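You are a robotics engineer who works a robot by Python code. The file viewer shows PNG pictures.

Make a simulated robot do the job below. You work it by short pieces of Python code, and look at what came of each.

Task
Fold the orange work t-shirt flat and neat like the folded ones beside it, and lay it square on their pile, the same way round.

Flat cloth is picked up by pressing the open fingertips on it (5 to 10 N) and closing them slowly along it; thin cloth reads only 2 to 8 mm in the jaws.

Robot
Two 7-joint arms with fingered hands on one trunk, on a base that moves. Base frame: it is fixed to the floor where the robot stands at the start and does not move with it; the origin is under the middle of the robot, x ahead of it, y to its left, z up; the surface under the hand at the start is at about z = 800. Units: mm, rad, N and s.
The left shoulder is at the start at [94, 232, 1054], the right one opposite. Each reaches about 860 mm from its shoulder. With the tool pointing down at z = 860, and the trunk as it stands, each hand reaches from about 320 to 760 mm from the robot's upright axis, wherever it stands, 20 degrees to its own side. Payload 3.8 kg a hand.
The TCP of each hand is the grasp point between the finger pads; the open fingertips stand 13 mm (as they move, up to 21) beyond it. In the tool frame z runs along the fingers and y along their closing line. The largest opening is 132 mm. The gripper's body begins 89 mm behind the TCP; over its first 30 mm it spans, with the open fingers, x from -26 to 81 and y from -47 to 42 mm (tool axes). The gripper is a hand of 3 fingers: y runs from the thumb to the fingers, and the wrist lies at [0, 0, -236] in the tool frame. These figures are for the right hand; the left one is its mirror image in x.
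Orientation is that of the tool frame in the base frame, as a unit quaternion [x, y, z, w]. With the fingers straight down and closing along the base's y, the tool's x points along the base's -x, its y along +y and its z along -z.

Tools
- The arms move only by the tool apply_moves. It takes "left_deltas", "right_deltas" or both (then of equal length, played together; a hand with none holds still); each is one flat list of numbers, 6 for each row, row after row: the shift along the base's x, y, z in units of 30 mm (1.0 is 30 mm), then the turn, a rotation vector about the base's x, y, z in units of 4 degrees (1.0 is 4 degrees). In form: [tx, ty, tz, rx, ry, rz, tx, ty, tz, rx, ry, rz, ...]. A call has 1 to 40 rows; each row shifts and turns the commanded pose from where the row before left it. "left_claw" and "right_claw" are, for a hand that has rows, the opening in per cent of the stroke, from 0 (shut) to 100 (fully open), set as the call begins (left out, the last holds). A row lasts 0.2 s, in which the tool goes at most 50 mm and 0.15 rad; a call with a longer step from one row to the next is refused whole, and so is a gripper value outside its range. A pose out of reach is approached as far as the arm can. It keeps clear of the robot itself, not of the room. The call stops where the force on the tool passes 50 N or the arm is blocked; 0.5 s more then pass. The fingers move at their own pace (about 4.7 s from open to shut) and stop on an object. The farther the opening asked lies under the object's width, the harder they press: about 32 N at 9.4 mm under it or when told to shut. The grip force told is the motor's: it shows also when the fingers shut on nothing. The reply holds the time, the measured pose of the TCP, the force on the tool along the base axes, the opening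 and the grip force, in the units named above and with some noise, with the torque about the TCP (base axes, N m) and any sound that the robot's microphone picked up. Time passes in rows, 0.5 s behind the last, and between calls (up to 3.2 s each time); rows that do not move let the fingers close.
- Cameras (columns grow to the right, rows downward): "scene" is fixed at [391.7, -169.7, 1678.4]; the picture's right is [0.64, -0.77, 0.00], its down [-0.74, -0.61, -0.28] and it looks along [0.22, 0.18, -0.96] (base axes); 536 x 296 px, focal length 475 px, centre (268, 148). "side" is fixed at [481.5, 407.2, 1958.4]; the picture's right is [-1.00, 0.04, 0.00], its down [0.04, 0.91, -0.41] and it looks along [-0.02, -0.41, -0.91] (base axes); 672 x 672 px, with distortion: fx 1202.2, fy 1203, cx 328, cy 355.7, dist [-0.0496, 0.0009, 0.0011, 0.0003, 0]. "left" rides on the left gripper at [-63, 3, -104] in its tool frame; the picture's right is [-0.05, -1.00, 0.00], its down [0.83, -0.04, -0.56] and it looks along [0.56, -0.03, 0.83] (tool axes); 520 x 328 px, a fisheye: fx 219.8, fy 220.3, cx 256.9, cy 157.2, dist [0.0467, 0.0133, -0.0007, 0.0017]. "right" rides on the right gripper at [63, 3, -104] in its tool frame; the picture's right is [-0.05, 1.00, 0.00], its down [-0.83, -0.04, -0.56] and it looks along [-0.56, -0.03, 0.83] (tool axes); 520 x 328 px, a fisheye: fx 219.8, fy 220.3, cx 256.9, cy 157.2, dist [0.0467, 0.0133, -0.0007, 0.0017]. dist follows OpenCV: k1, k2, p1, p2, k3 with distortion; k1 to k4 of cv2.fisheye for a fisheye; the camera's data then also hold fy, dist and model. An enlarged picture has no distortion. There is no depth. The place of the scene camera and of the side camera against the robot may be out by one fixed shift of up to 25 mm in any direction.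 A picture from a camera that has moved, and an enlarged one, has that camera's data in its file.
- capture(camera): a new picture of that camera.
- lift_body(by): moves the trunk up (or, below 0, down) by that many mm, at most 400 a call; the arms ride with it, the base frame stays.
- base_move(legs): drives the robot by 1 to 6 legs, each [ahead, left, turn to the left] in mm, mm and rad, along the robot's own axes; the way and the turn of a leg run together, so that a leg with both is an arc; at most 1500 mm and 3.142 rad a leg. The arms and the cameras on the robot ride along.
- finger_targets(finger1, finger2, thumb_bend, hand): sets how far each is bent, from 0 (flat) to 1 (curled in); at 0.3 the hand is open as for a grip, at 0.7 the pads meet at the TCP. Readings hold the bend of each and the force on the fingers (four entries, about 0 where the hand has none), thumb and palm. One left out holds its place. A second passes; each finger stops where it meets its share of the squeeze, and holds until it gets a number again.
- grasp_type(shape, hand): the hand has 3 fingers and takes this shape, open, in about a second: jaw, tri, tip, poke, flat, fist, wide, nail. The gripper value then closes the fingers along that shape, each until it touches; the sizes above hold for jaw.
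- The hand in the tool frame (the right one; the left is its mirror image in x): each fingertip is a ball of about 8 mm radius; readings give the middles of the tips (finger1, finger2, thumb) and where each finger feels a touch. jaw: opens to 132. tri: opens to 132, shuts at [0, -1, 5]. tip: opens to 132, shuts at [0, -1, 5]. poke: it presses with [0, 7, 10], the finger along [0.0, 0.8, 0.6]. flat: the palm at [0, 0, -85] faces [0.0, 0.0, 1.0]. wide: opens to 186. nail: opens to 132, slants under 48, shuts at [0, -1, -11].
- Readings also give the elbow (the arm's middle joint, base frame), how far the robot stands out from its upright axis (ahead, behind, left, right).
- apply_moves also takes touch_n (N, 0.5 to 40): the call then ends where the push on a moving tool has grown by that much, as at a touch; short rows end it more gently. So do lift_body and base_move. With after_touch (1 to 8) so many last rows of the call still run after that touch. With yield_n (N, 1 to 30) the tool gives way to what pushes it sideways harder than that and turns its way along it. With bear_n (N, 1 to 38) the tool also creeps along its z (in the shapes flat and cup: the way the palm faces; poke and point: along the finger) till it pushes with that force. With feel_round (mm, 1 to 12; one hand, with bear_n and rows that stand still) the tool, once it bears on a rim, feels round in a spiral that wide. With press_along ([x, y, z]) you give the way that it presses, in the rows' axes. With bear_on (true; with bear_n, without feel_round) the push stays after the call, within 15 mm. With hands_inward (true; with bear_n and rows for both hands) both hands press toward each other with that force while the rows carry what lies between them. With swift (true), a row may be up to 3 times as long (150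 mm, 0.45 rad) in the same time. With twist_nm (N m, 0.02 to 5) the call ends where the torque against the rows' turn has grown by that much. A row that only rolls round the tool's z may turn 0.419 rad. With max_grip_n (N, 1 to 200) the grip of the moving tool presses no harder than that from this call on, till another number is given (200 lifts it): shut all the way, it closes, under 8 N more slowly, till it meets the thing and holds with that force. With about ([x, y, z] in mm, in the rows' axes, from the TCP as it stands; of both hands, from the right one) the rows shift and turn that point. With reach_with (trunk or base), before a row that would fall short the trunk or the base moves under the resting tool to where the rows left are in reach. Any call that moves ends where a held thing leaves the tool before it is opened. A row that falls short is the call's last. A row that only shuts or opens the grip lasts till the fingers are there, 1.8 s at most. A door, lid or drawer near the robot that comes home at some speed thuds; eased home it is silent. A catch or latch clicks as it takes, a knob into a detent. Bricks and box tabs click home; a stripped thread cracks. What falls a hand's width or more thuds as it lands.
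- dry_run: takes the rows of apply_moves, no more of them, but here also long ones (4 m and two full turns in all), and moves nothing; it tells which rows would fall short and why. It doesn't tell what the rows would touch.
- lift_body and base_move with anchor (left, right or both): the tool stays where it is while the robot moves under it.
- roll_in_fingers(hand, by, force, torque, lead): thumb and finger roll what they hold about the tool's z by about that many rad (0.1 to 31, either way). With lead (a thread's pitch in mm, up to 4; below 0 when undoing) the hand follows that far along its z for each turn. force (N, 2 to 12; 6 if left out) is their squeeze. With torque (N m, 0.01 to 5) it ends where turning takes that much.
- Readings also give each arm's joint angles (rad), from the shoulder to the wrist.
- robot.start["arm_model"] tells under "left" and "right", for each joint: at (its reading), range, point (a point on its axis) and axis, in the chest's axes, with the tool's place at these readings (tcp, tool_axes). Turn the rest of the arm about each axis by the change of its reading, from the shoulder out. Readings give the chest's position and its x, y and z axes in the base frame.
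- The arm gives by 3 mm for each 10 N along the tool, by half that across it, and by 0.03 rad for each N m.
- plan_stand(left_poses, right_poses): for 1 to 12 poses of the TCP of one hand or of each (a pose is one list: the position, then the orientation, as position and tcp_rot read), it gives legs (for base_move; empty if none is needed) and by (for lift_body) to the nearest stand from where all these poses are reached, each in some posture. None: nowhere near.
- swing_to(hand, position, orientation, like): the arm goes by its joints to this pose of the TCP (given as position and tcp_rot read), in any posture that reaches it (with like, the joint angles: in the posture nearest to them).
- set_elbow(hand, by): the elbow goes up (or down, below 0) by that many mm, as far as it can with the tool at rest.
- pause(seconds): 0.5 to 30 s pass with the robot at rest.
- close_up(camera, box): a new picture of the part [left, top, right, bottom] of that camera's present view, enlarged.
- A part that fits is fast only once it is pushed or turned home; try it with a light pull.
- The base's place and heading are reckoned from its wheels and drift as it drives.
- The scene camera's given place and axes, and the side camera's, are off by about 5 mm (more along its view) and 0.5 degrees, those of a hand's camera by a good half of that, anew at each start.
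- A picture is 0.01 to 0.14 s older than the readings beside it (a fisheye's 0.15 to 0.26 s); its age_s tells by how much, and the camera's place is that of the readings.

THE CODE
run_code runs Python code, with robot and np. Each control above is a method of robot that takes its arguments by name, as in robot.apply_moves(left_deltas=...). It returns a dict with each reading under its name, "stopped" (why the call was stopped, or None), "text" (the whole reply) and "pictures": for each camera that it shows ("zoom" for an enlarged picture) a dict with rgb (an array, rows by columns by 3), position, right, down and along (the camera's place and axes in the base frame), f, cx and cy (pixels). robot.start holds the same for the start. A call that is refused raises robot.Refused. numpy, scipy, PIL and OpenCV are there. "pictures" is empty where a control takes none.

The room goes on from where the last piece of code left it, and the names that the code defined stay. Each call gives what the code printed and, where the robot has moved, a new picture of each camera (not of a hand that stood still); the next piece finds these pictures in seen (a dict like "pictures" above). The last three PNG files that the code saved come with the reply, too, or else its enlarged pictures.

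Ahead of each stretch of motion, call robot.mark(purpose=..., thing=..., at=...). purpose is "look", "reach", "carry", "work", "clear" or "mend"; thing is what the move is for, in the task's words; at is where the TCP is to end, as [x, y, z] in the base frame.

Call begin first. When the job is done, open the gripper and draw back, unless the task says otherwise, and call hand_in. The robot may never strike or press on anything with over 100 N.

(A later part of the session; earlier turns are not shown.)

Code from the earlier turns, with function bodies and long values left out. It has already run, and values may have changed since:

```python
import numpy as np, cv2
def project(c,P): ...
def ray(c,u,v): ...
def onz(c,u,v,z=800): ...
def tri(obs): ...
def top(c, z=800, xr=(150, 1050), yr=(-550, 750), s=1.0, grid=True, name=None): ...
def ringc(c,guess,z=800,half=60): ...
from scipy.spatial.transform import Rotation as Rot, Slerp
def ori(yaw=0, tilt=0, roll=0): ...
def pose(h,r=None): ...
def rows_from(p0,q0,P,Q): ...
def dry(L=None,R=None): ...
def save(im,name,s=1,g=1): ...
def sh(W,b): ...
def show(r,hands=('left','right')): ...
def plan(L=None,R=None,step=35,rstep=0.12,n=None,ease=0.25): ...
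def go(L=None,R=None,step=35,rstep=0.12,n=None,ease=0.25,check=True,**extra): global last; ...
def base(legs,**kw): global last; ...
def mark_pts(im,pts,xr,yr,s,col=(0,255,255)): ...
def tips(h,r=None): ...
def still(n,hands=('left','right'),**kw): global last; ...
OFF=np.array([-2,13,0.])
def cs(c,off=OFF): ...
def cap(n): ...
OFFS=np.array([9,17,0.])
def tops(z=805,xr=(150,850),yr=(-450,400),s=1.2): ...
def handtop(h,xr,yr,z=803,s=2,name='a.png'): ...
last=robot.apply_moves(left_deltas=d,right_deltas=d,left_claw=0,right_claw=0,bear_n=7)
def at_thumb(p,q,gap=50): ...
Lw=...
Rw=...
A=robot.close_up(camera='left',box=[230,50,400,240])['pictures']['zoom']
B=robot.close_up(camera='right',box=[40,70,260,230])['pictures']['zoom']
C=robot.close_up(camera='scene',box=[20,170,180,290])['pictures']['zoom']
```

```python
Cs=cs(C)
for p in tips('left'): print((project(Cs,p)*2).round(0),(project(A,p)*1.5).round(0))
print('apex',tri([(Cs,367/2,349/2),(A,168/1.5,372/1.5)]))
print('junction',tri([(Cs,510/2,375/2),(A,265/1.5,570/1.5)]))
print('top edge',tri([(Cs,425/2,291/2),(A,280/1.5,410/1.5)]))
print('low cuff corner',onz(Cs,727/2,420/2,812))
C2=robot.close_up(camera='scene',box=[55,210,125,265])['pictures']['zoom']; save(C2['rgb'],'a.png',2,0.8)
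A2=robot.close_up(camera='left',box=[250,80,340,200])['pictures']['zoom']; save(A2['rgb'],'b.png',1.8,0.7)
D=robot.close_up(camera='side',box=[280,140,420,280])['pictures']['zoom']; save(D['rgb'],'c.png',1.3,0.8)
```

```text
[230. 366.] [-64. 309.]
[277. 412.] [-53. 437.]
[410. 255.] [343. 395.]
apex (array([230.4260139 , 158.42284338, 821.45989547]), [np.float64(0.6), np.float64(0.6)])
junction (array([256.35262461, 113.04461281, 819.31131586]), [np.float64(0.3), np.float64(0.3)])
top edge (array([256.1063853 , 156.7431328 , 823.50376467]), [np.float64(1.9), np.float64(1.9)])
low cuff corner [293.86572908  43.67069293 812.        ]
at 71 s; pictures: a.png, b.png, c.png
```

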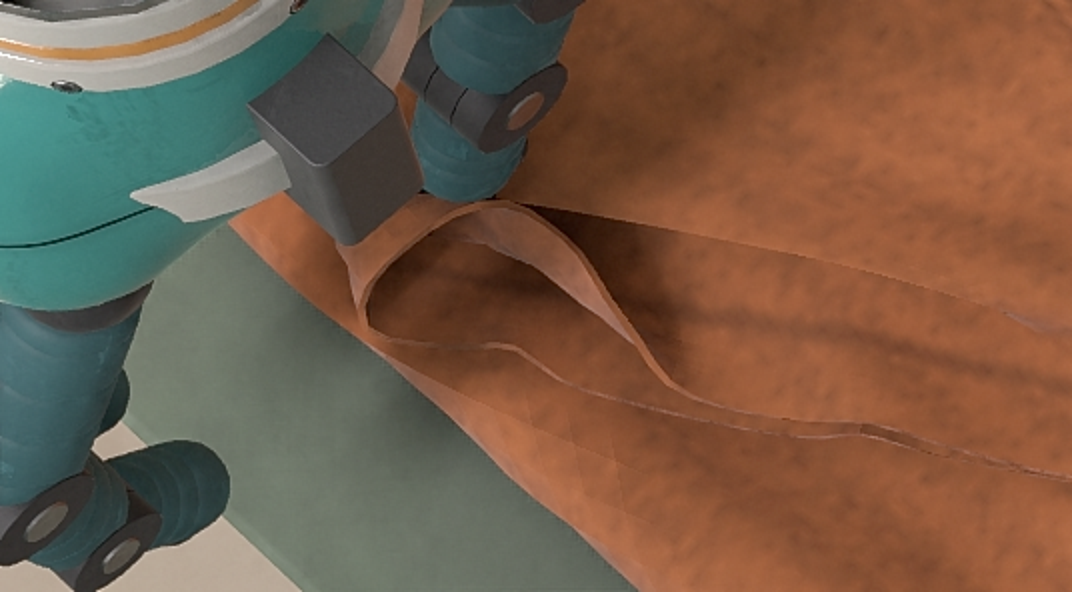

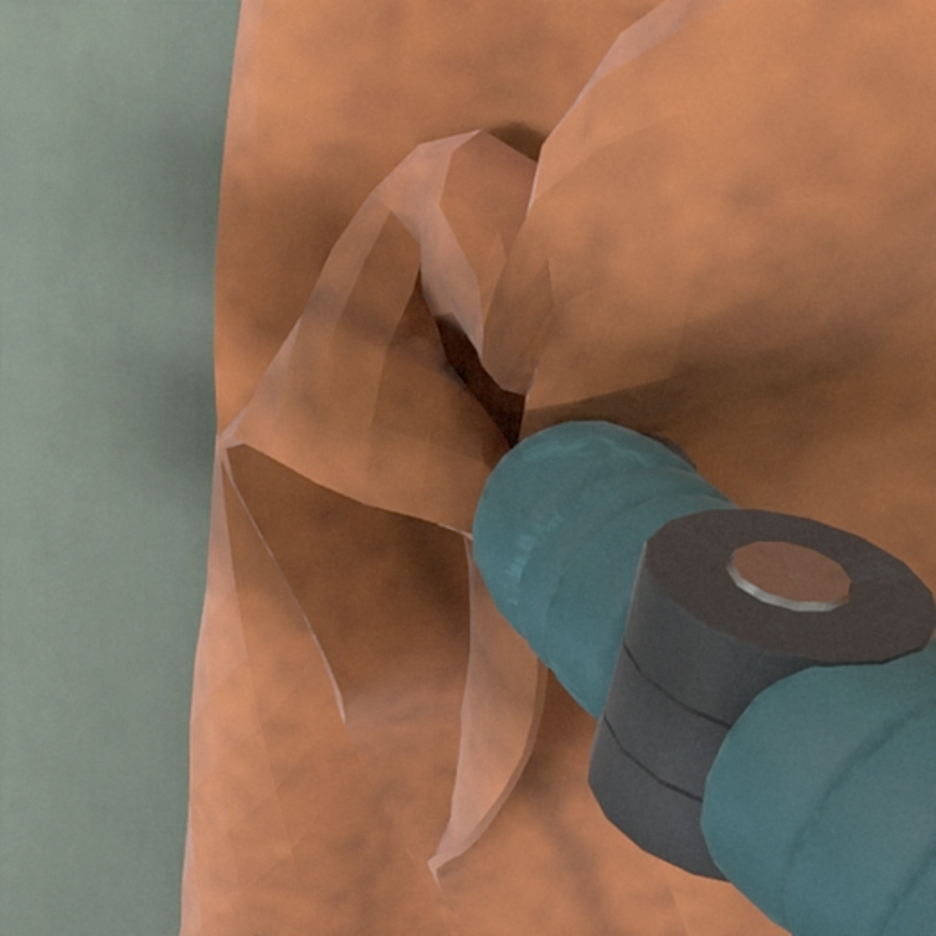

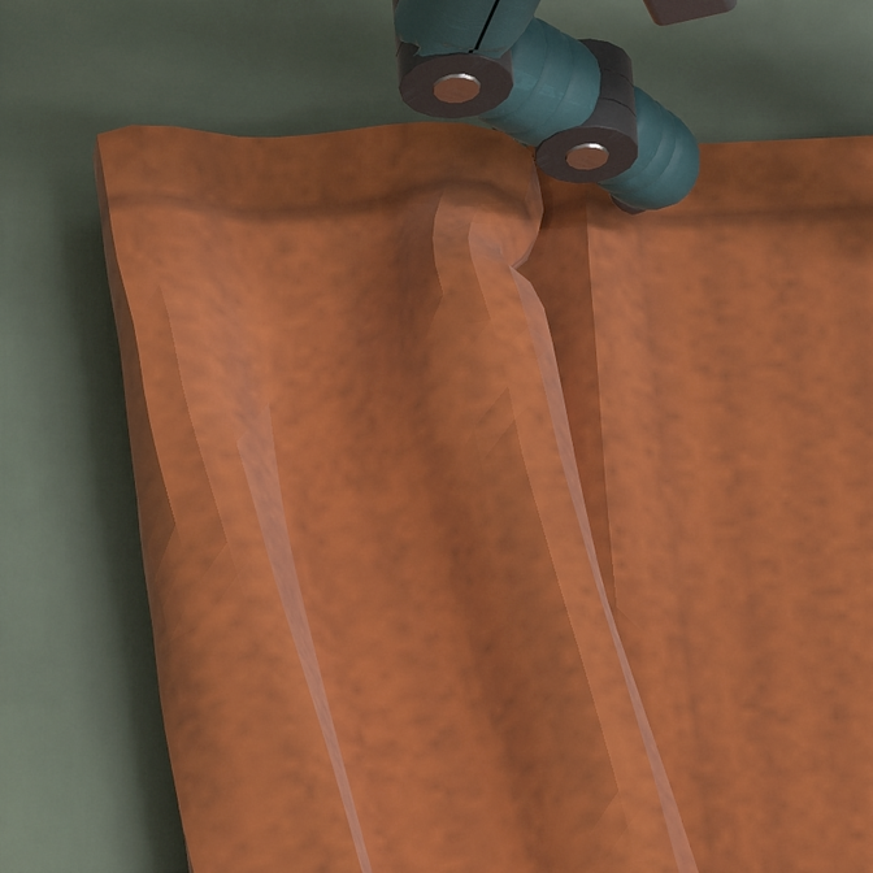

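```python
robot.mark(purpose='mend',thing='orange t-shirt: retake cuff tip and hem fold to redo the second fold',at=[250,155,828])
A0=A2; C0=cs(C2)
go(L=[((243,163,862),ori(90,-17)),((250,150,866),ori(90,-12))],R=[((385,-314,862),ori(90,-12)),((474,-313,855),ori(90,0))],step=22,left_claw=26,right_claw=31)
A1=robot.close_up(camera='left',box=[190,60,330,240])['pictures']['zoom']; save(A1['rgb'],'a.png',1.8,0.7)
C1=robot.close_up(camera='scene',box=[45,200,135,275])['pictures']['zoom']; save(C1['rgb'],'b.png',2,0.8)
B1=robot.close_up(camera='right',box=[180,50,350,220])['pictures']['zoom']; save(B1['rgb'],'c.png',1.8,0.7)
```

```text
t 72.5 stopped None base [-103.6, 8.9, 0.002]
left [249.6, 149.8, 865.9] z [-0.21 -0.01 -0.98] y [-0.98  0.    0.21] F [0.2, -0.3, -0.4] gap 34.2 grip 0.1 ff [0.0, 0.0, 0.0, 0.1, 0.0, 0.0] elbow [246.1, 442.0, 1050.8]
right [474.2, -312.5, 854.9] z [ 0.  0. -1.] y [-1.  0.  0.] F [-0.1, 0.0, 0.3] gap 40.6 grip 0.0 ff [0.0, 0.0, 0.0, 0.0, 0.0, 0.0] elbow [197.9, -420.9, 1132.1]
at 72 s; pictures: scene, right, left, side, a.png, b.png, c.png
```

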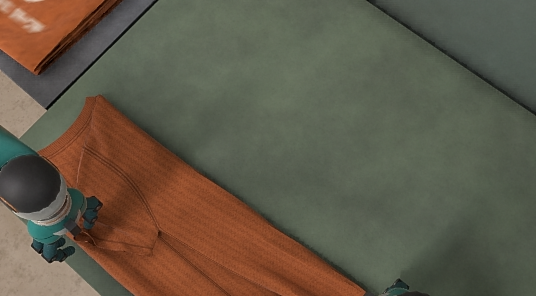

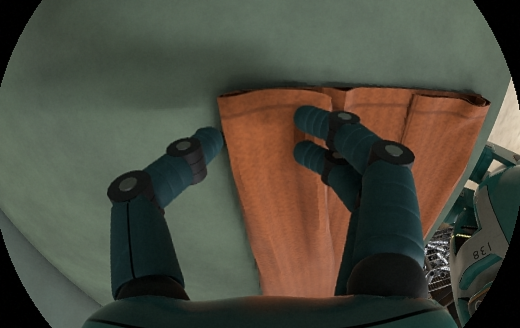

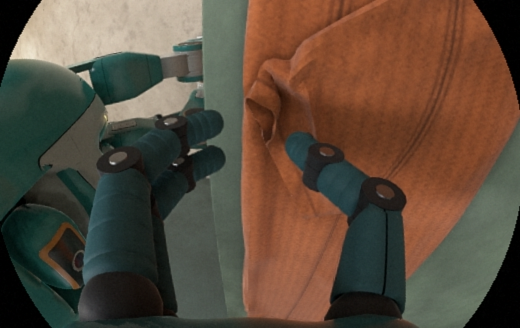

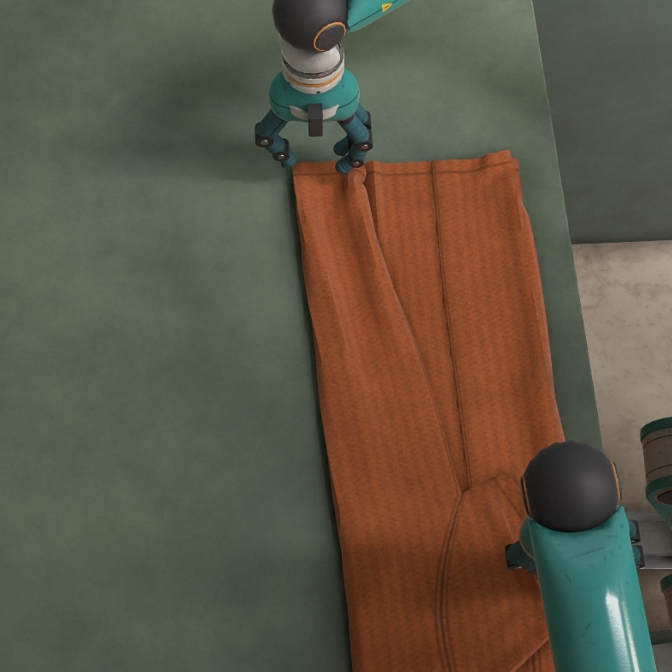

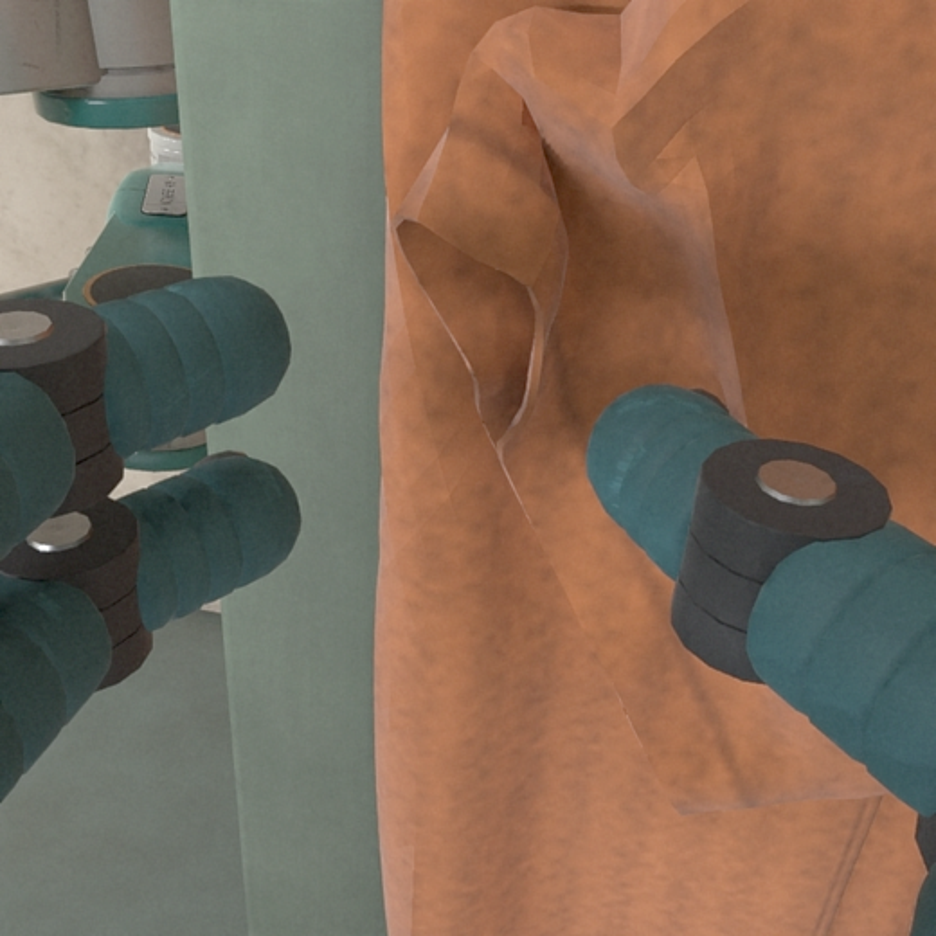

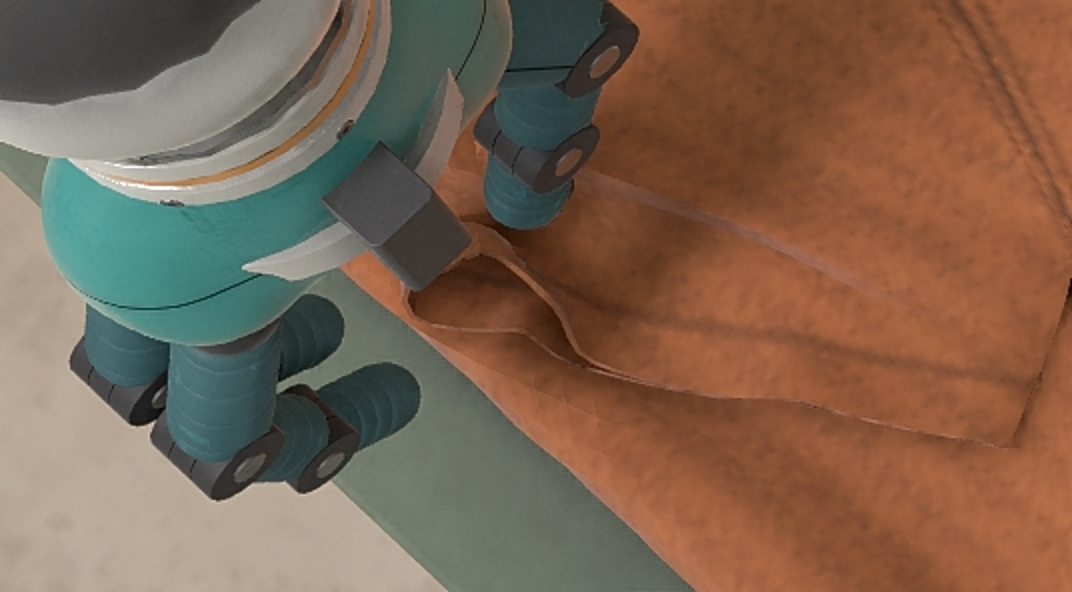

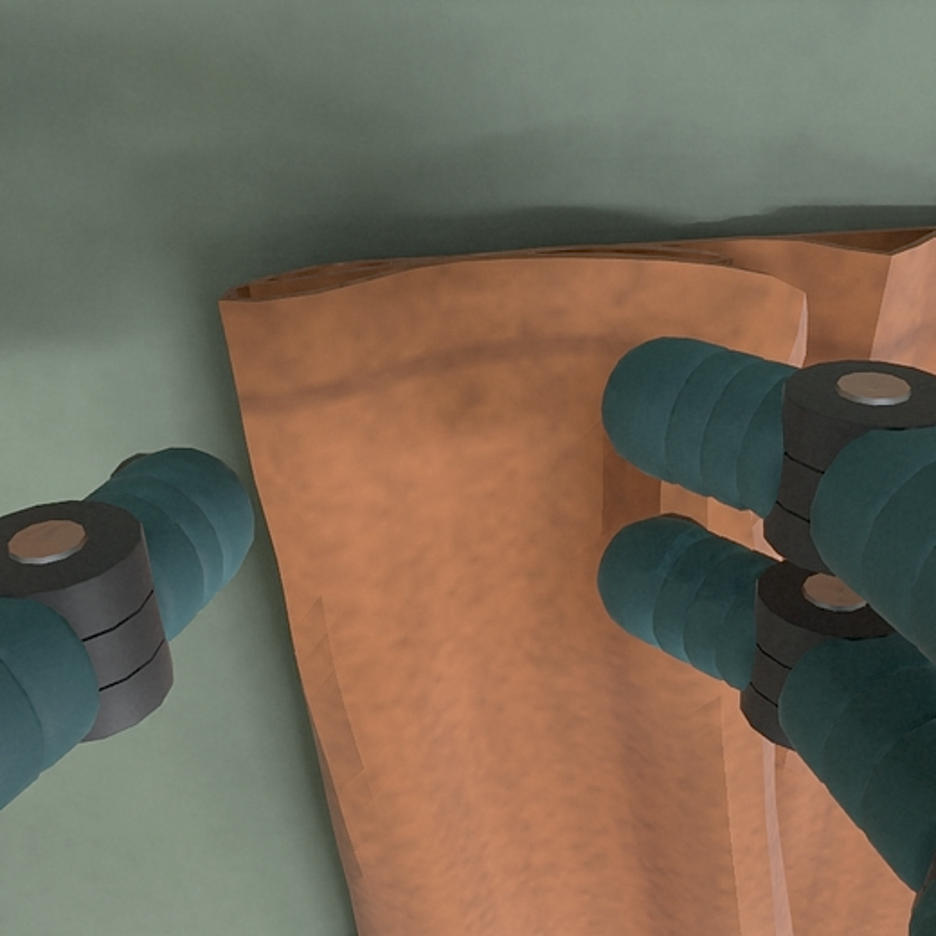

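```python
C1s=cs(C1,OFF+np.array([0,0,0]))
# refine the scene offset with the fingertips
tp=tips('left'); obs=[(315,325),(390,393),(525,197)]
for p,o in zip(tp,obs): print(p.round(0),(project(C1s,p)*2).round(0),o,(p-onz(C1s,o[0]/2,o[1]/2,p[2])).round(1),(project(A1,p)*1.8).round(0))
d=np.mean([p-onz(C1s,o[0]/2,o[1]/2,p[2]) for p,o in zip(tp,obs)],0); C1s=cs(C1,OFF+d)
print('apex',tri([(C1s,408/2,305/2),(A1,400/1.8,225/1.8)]))
print('arch',tri([(C1s,490/2,255/2),(A1,530/1.8,288/1.8)]))
print('junction',tri([(C1s,585/2,365/2),(A1,500/1.8,450/1.8)]))
print('low corner',tri([(C1s,1015/2,447/2),(A1,682/1.8,810/1.8)]))
print('bump',tri([(A0,420/1.8,150/1.8),(A1,490/1.8,50/1.8)]),'apex',tri([(A0,222/1.8,440/1.8),(A1,400/1.8,225/1.8)]))
handtop('left',(200,360),(60,240),z=825,s=5,name='a.png')
handtop('right',(380,540),(-370,-230),z=815,s=5,name='b.png')
top(cs(cap('side'),OFFS),z=810,xr=(150,650),yr=(-400,400),s=1.6,name='c.png')
```

```text
[223. 162. 866.] [297. 315.] (315, 325) [-1.   4.4  0. ] [225. 319.]
[224. 138. 866.] [380. 386.] (390, 393) [-0.4  2.7  0. ] [245. 502.]
[275. 149. 856.] [529. 174.] (525, 197) [4.  2.8 0. ] [669. 440.]
apex (array([234.16641625, 162.31750756, 829.68395007]), [np.float64(0.1), np.float64(0.1)])
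arch (array([253.47177032, 155.98744399, 830.47587717]), [np.float64(0.2), np.float64(0.2)])
junction (array([249.61115691, 124.73202025, 822.78441341]), [np.float64(0.6), np.float64(0.6)])
low corner (array([295.35255044,  40.09668785, 813.19804667]), [np.float64(1.5), np.float64(1.5)])
bump (array([239.12576102, 178.65777491, 789.98508139]), [np.float64(0.6), np.float64(0.6)]) apex (array([232.19548949, 160.50698628, 824.24144673]), [np.float64(0.7), np.float64(0.7)])
at 72 s; pictures: a.png, b.png, c.png
```

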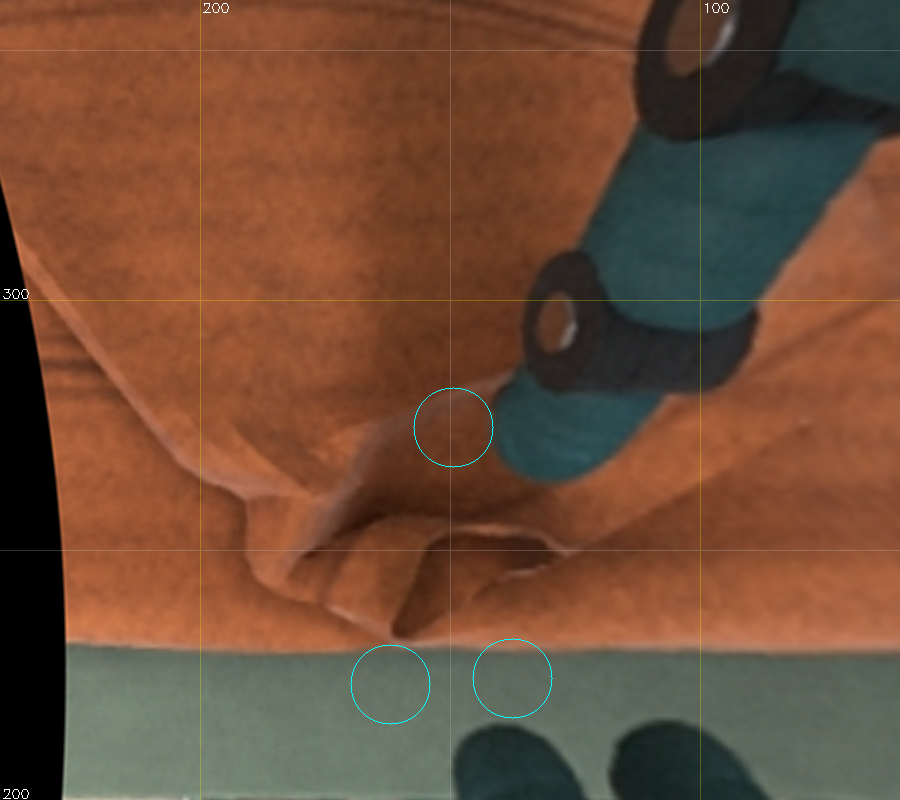

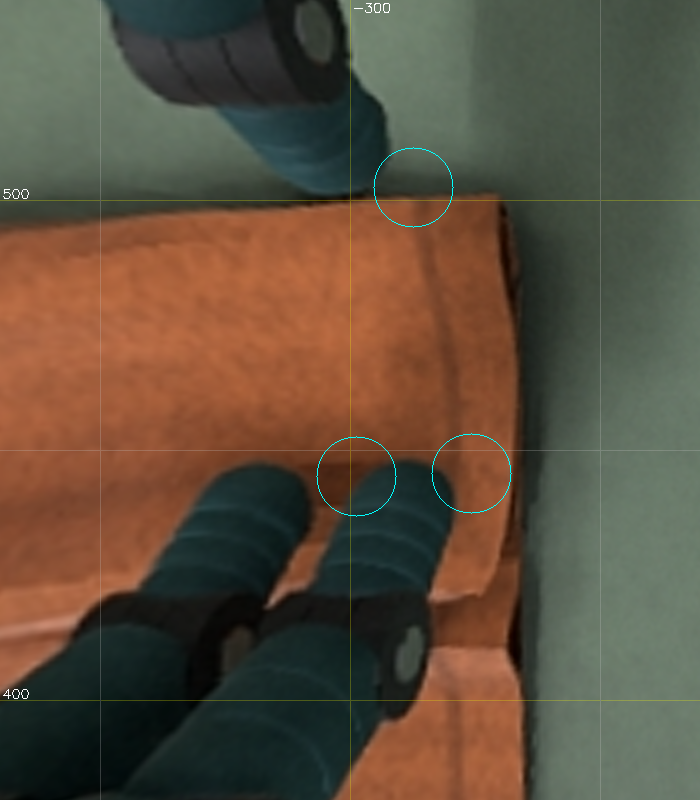

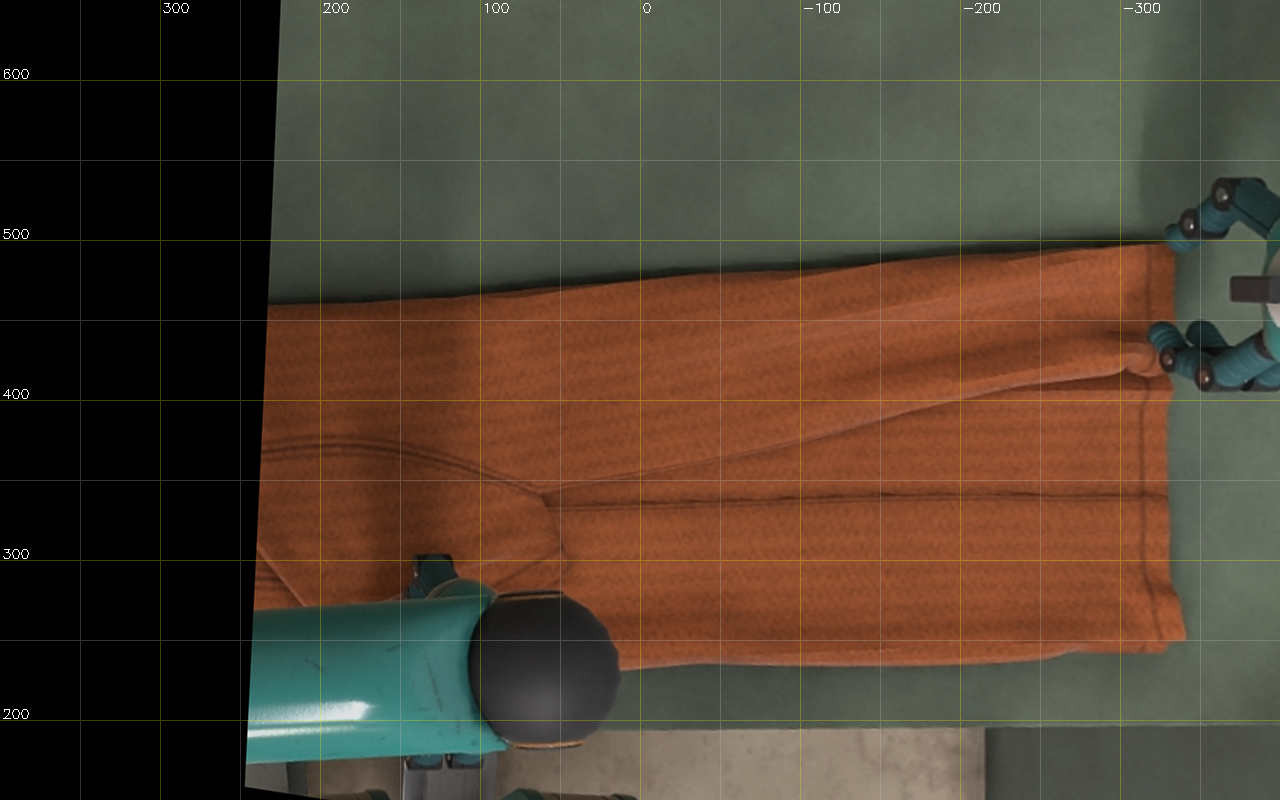

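```python
go(L=[((245,163,845),ori(90,-6)),((245,163,831),ori(90,-6))],R=[((487,-311,836),ori(90,-4)),((487,-311,820),ori(90,-4))],step=12,left_claw=23,right_claw=24)
dR=[2.6/30,0,0,0,0,0]*6+[0.]*12
last=robot.apply_moves(left_deltas=[0.]*48,right_deltas=dR,left_claw=0,right_claw=0); show(last)
A1=robot.close_up(camera='left',box=[190,60,330,240])['pictures']['zoom']; save(A1['rgb'],'a.png',1.5,0.7)
B1=robot.close_up(camera='right',box=[180,50,350,220])['pictures']['zoom']; save(B1['rgb'],'b.png',1.5,0.7)
D=robot.close_up(camera='side',box=[240,120,420,300])['pictures']['zoom']; save(D['rgb'],'c.png',1.2,0.8)
```

```text
NOT MOVED: right hand would fall short: row 2, 3 (row 2: joint 2 at its end (1 is at the shoulder); short by 5.0 mm and 0.017 rad; another posture of the arm reaches the last pose; with reach_with the robot looks for a place from which the rows are in reach)
left fingertips at the last pose, as now bent (base frame): [[220.0, 174.0, 829.0], [220.0, 150.0, 829.0], [271.0, 163.0, 824.0]]
right fingertips at the last pose, as now bent (base frame): [[459.0, -323.0, 818.0], [458.0, -299.0, 818.0], [516.0, -311.0, 815.0]]
Traceback (most recent call last):
  File "code35", line 2, in <module>
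    go(L=[((245,163,845),ori(90,-6)),((245,163,831),ori(90,-6))],R=[((487,-311,836),ori(90,-4)),((487,-311,820),ori(90,-4))],step=12,left_claw=23,right_claw=24)
    ~~^^^^^^^^^^^^^^^^^^^^^^^^^^^^^^^^^^^^^^^^^^^^^^^^^^^^^^^^^^^^^^^^^^^^^^^^^^^^^^^^^^^^^^^^^^^^^^^^^^^^^^^^^^^^^^^^^^^^^^^^^^^^^^^^^^^^^^^^^^^^^^^^^^^^^^^^^^
  File "code9", line 32, in go
    if not t.startswith('every'): print('NOT MOVED:',t); raise RuntimeError('out of reach')
                                                         ^^^^^^^^^^^^^^^^^^^^^^^^^^^^^^^^^^
RuntimeError: out of reach
at 72 s; pictures: scene, side
```

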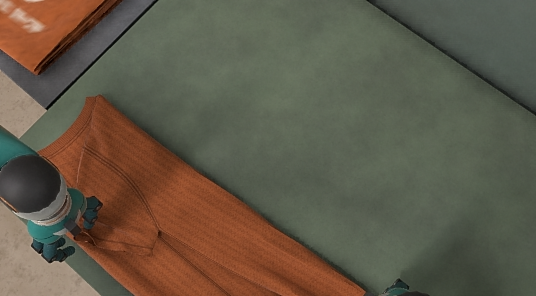

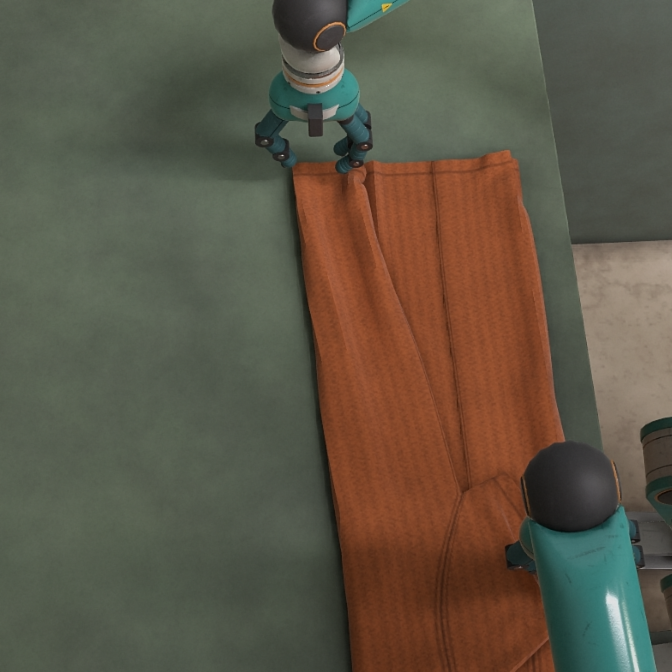

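```python
print(last['left_joint angles'],last['right_joint angles'])
for tl in (-4,-2,0,3):
    t=robot.dry_run(**plan(None,[((487,-311,836),ori(90,tl)),((487,-311,820),ori(90,tl)),((503,-311,820),ori(90,tl)),((480,-311,900),ori(90,tl)),((505,-311,830),ori(90,tl))],step=12))['text']
    print(tl,t[:200])
```

```text
[1.82, 1.168, -0.993, 2.227, -1.229, 1.719, 1.52] [-0.864, 2.522, 1.314, 1.283, -1.19, 1.396, 0.464]
-4 right hand would fall short: row 3, 4, 6, 7 (row 3: joint 2 at its end (1 is at the shoulder); short by 8.0 mm and 0.017 rad; another posture of the arm reaches the last pose; with reach_with the robo
-2 right hand would fall short: row 3, 4, 6, 7 (row 3: joint 2 at its end (1 is at the shoulder); short by 4.0 mm and 0.0 rad; another posture of the arm reaches the last pose; with reach_with the robot 
0 right hand would fall short: row 5, 6, 7 (row 5: joint 2 at its end (1 is at the shoulder); short by 5.0 mm and 0.0 rad; another posture of the arm reaches the last pose; with reach_with the robot loo
3 right hand would fall short: row 7 (row 7: joint 2 at its end (1 is at the shoulder); short by 5.0 mm and 0.0 rad; another posture of the arm reaches the last pose; with reach_with the robot looks for
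at 72 s; pictures: scene, side
```

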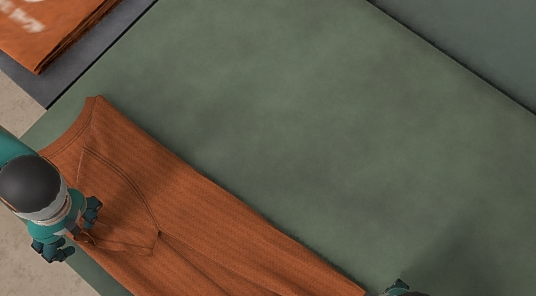

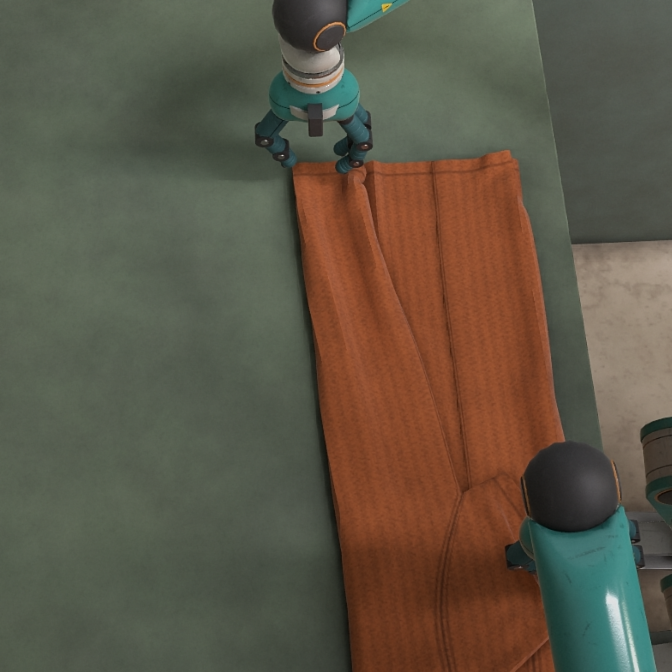

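```python
from scipy.optimize import least_squares
AM=robot.start['arm_model']
def fk(h,q,chest=None):
    m=AM[h]; R=np.eye(3); t=np.zeros(3); pts=[]
    for i in range(7):
        p=np.array(m['point'][i]); pts.append(R@p+t)
        Ri=Rot.from_rotvec(np.array(m['axis'][i])*(q[i]-m['at'][i])).as_matrix()
        t=R@(p-Ri@p)+t; R=R@Ri
    pts.append(R@np.array(m['tcp'])+t); T=R@np.array(m['tool_axes']).T
    cp,ca=chest if chest else (np.array(last['chest position']),np.array(last['chest axes']).T)
    return np.array(pts)@ca.T+cp, Rot.from_matrix(ca@T)
def ik(h,p,r,q0,chest=None,w=0.02):
    lo,hi=np.array(AM[h]['range']).T
    def f(q):
        P,T=fk(h,q,chest); return np.r_[(P[-1]-p)/100,(T*r.inv()).as_rotvec()*2,w*(q-q0)]
    s=least_squares(f,np.clip(q0,lo+.06,hi-.06),bounds=(lo+.05,hi-.05)); P,T=fk(h,s.x,chest)
    return s.x,np.linalg.norm(P[-1]-p),(T*r.inv()).magnitude(),P
qn=np.array(last['right_joint angles']); print(fk('right',qn)[0][[3,5,7]].round(0),last['right_position'],last['right_elbow'])
qa,e,_,_=ik('right',np.array([470,-312,915]),ori(90),qn); print(qa.round(2),e)
qb,e,_,_=ik('right',np.array([487,-311,905]),ori(90,-4),np.array([2.2,1.0,-1.7,1.3,-1.2,1.5,0.4])); print(qb.round(2),e)
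for s in np.linspace(0,1,9):
    P,T=fk('right',qa+(qb-qa)*s); print(round(s,2),P[3].round(0),P[5].round(0),P[7].round(0))
```

```text
[[ 198. -421. 1132.]
 [ 474. -314. 1092.]
 [ 474. -313.  855.]] [474.2, -312.5, 854.9] [197.9, -420.9, 1132.1]
[-0.76  2.51  1.34  1.26 -1.17  1.53  0.46] 0.0021127476965463483
[ 2.29  1.27 -1.71  1.31 -1.2   1.58  0.48] 0.004624232412590675
0.0 [ 191. -420. 1152.] [ 470. -312. 1151.] [ 470. -312.  915.]
0.12 [ 136. -451. 1192.] [ 429. -399. 1219.] [ 455. -426.  986.]
0.25 [  82. -486. 1193.] [ 377. -492. 1244.] [ 414. -520. 1012.]
0.38 [  50. -517. 1162.] [ 340. -566. 1218.] [ 379. -573.  985.]
0.5 [  50. -535. 1117.] [ 339. -599. 1159.] [ 373. -572.  926.]
0.62 [  84. -535. 1078.] [ 379. -578. 1101.] [ 398. -521.  873.]
0.75 [ 138. -514. 1065.] [ 437. -508. 1075.] [ 434. -441.  848.]
0.88 [ 193. -475. 1088.] [ 485. -410. 1091.] [ 465. -362.  860.]
1.0 [ 227. -424. 1145.] [ 503. -311. 1141.] [ 487. -311.  905.]
at 72 s; pictures: none, as the robot has not moved
```

```python
robot.mark(purpose='mend',thing='right arm back to its normal posture, over the hem fold',at=[487,-305,910])
go(R=[((440,-290,915),ori(90,0))],step=30)
try:
    last=robot.swing_to(hand='right',position=[487,-300,910],orientation=list(ori(90,-4).as_quat()),like=[float(v) for v in qb]); show(last); print(last['right_joint angles'])
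except robot.Refused as e: print('refused',e)
```

```text
t 73.6 stopped None base [-103.6, 8.9, 0.002]
left [249.7, 149.8, 865.7] z [-0.21 -0.01 -0.98] y [-0.98  0.    0.21] F [0.3, -0.3, -0.5] gap 34.6 grip 0.1 ff [0.0, 0.1, 0.0, 0.0, 0.0, 0.1] elbow [246.0, 442.0, 1052.2]
right [440.4, -290.4, 915.7] z [ 0.  0. -1.] y [-1.  0.  0.] F [-0.2, 0.0, 0.1] gap 40.6 grip 0.1 ff [0.1, 0.0, 0.0, 0.0, 0.0, 0.0] elbow [177.9, -434.1, 1154.9]
t 80.0 stopped None base [-103.6, 8.9, 0.002]
left [250.1, 149.3, 865.9] z [-0.21 -0.01 -0.98] y [-0.98  0.    0.21] F [-0.1, -0.1, -0.1] gap 34.6 grip 0.0 ff [0.1, 0.1, 0.1, 0.0, 0.1, 0.1] elbow [247.1, 441.0, 1050.1]
right [486.5, -300.2, 909.9] z [-0.07  0.   -1.  ] y [-1.    0.    0.07] F [-0.1, 0.0, 0.0] gap 40.6 grip 0.1 ff [0.0, 0.0, 0.0, 0.0, 0.0, 0.1] elbow [227.9, -418.8, 1150.1]
[2.314, 1.257, -1.723, 1.314, -1.185, 1.585, 0.503]
at 80 s; pictures: scene, right, side
```

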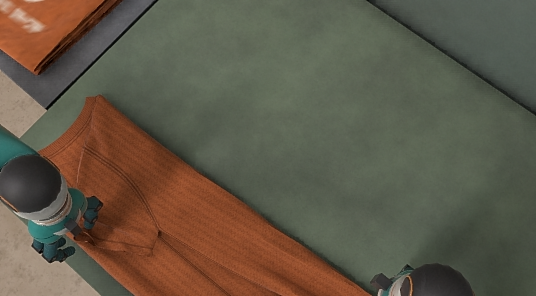

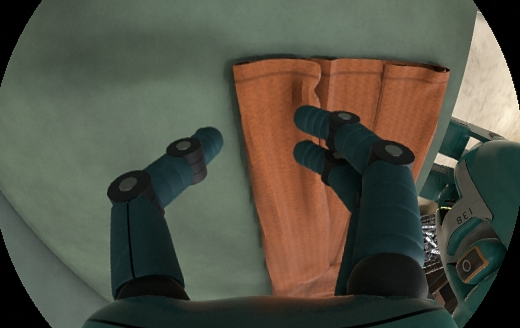

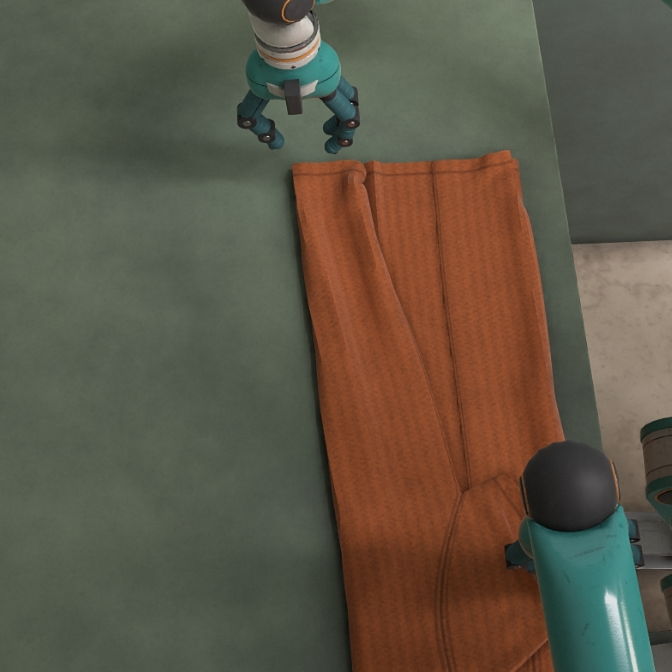

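```python
robot.mark(purpose='mend',thing='orange t-shirt: retake cuff tip and hem fold to redo the second fold',at=[245,163,831])
go(L=[((245,163,845),ori(90,-6)),((245,163,831),ori(90,-6))],R=[((488,-311,842),ori(90,-4)),((488,-311,820),ori(90,-4))],step=18,left_claw=23,right_claw=24)
A1=robot.close_up(camera='left',box=[190,60,330,240])['pictures']['zoom']; save(A1['rgb'],'a.png',1.5,0.7)
B1=robot.close_up(camera='right',box=[180,50,350,220])['pictures']['zoom']; save(B1['rgb'],'b.png',1.5,0.7)
C1=robot.close_up(camera='scene',box=[45,200,135,275])['pictures']['zoom']; save(C1['rgb'],'c.png',1.6,0.8)
```

```text
t 81.8 stopped None base [-103.6, 8.9, 0.002]
left [244.6, 162.9, 831.4] z [-0.11  0.   -0.99] y [-0.99 -0.    0.11] F [0.1, 0.0, -0.1] gap 28.8 grip 0.0 ff [0.0, 0.1, 0.0, 0.0, 0.1, 0.0] elbow [233.0, 458.3, 1039.1]
right [488.6, -310.5, 820.7] z [-0.07  0.   -1.  ] y [-1.    0.    0.07] F [0.0, 0.4, 0.8] gap 32.6 grip 0.1 ff [0.0, 0.1, 0.0, 0.0, 0.0, 0.0] elbow [235.0, -427.0, 1112.9]
at 82 s; pictures: scene, right, left, side, a.png, b.png, c.png
```

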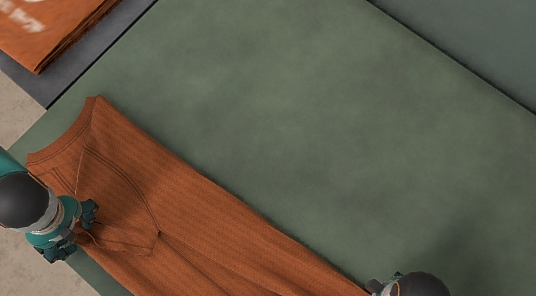

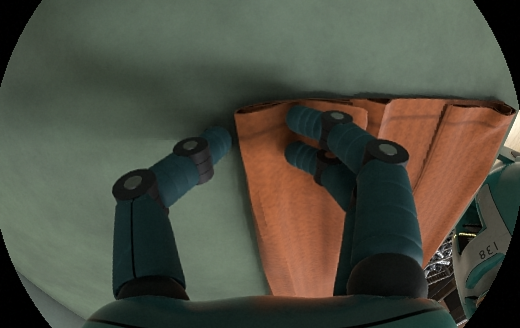

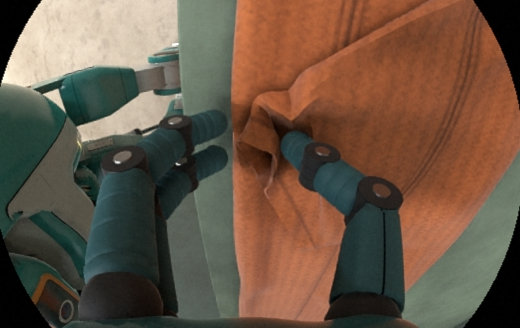

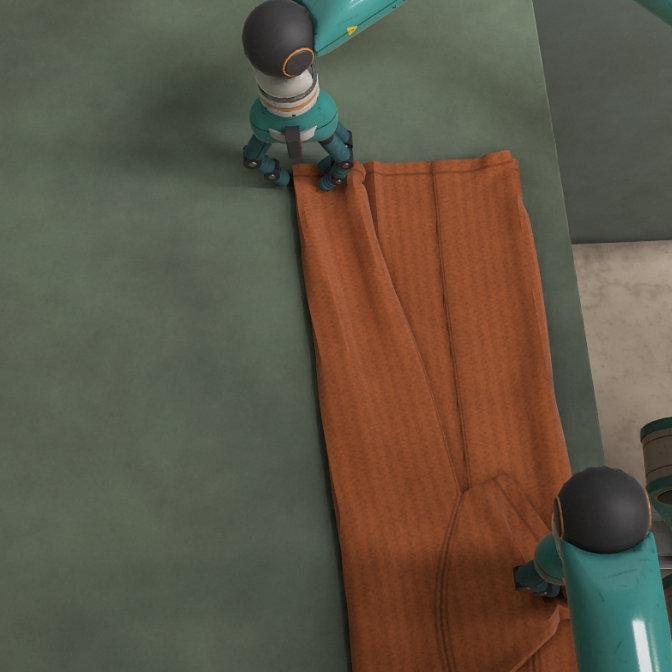

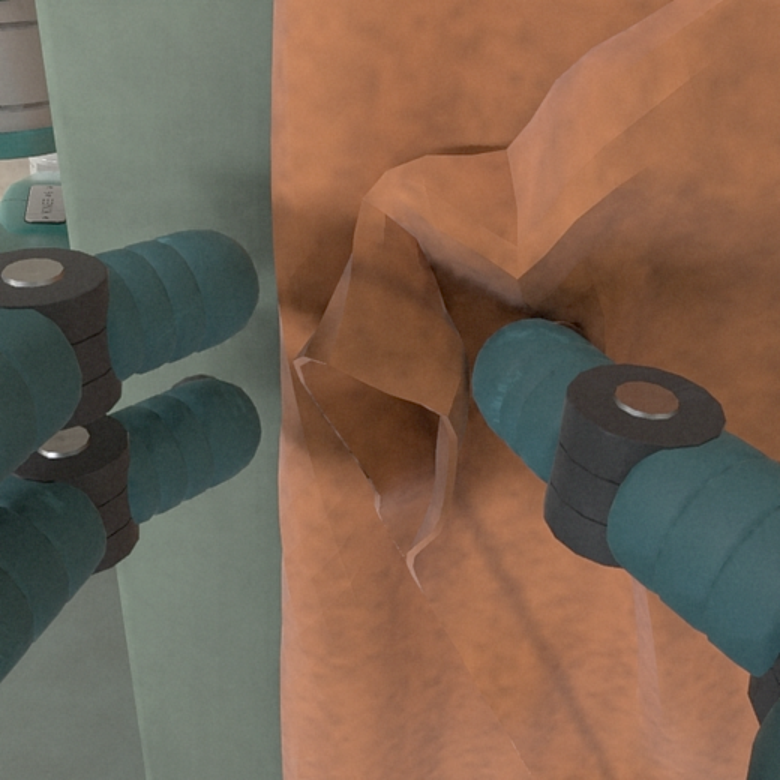

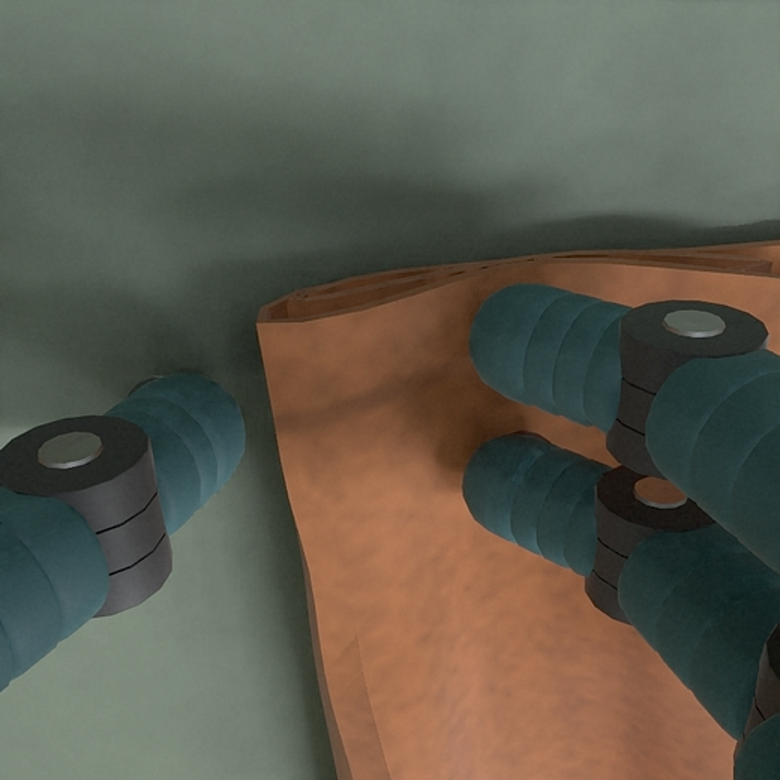

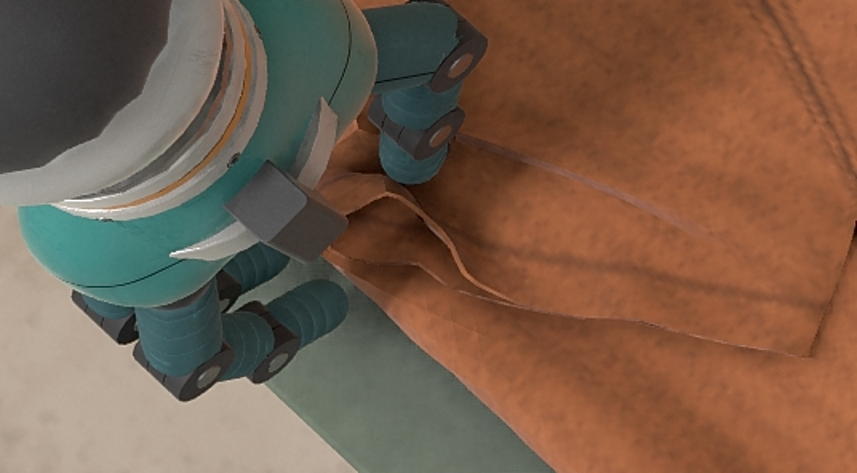

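```python
dR=[2.3/30,0,-0.15/30,0,0,0]*6+[0.]*12
dL=[0,1/30,-0.7/30,0,0,0]*2+[0.]*36
last=robot.apply_moves(left_deltas=dL,right_deltas=dR,left_claw=0,right_claw=0); show(last)
A1=robot.close_up(camera='left',box=[190,60,330,240])['pictures']['zoom']; save(A1['rgb'],'a.png',1.5,0.7)
B1=robot.close_up(camera='right',box=[180,50,350,220])['pictures']['zoom']; save(B1['rgb'],'b.png',1.5,0.7)
D=robot.close_up(camera='side',box=[240,120,420,300])['pictures']['zoom']; save(D['rgb'],'c.png',1.2,0.8)
```

```text
t 84.0 stopped None base [-103.6, 8.9, 0.002]
left [244.3, 165.4, 829.7] z [-0.11  0.   -0.99] y [-0.99 -0.    0.11] F [0.2, 0.0, 0.0] gap 0.0 grip 31.5 ff [0.0, 0.0, 0.0, 0.0, 0.1, 0.0] elbow [230.9, 460.2, 1038.0]
right [501.9, -310.1, 821.1] z [-0.07  0.   -1.  ] y [-1.   -0.    0.07] F [-1.2, 0.4, 3.5] gap 0.0 grip 5.3 ff [0.1, 0.0, 0.1, 0.0, 0.1, 0.0] elbow [243.9, -416.8, 1109.0]
at 85 s; pictures: scene, right, left, side, a.png, b.png, c.png
```

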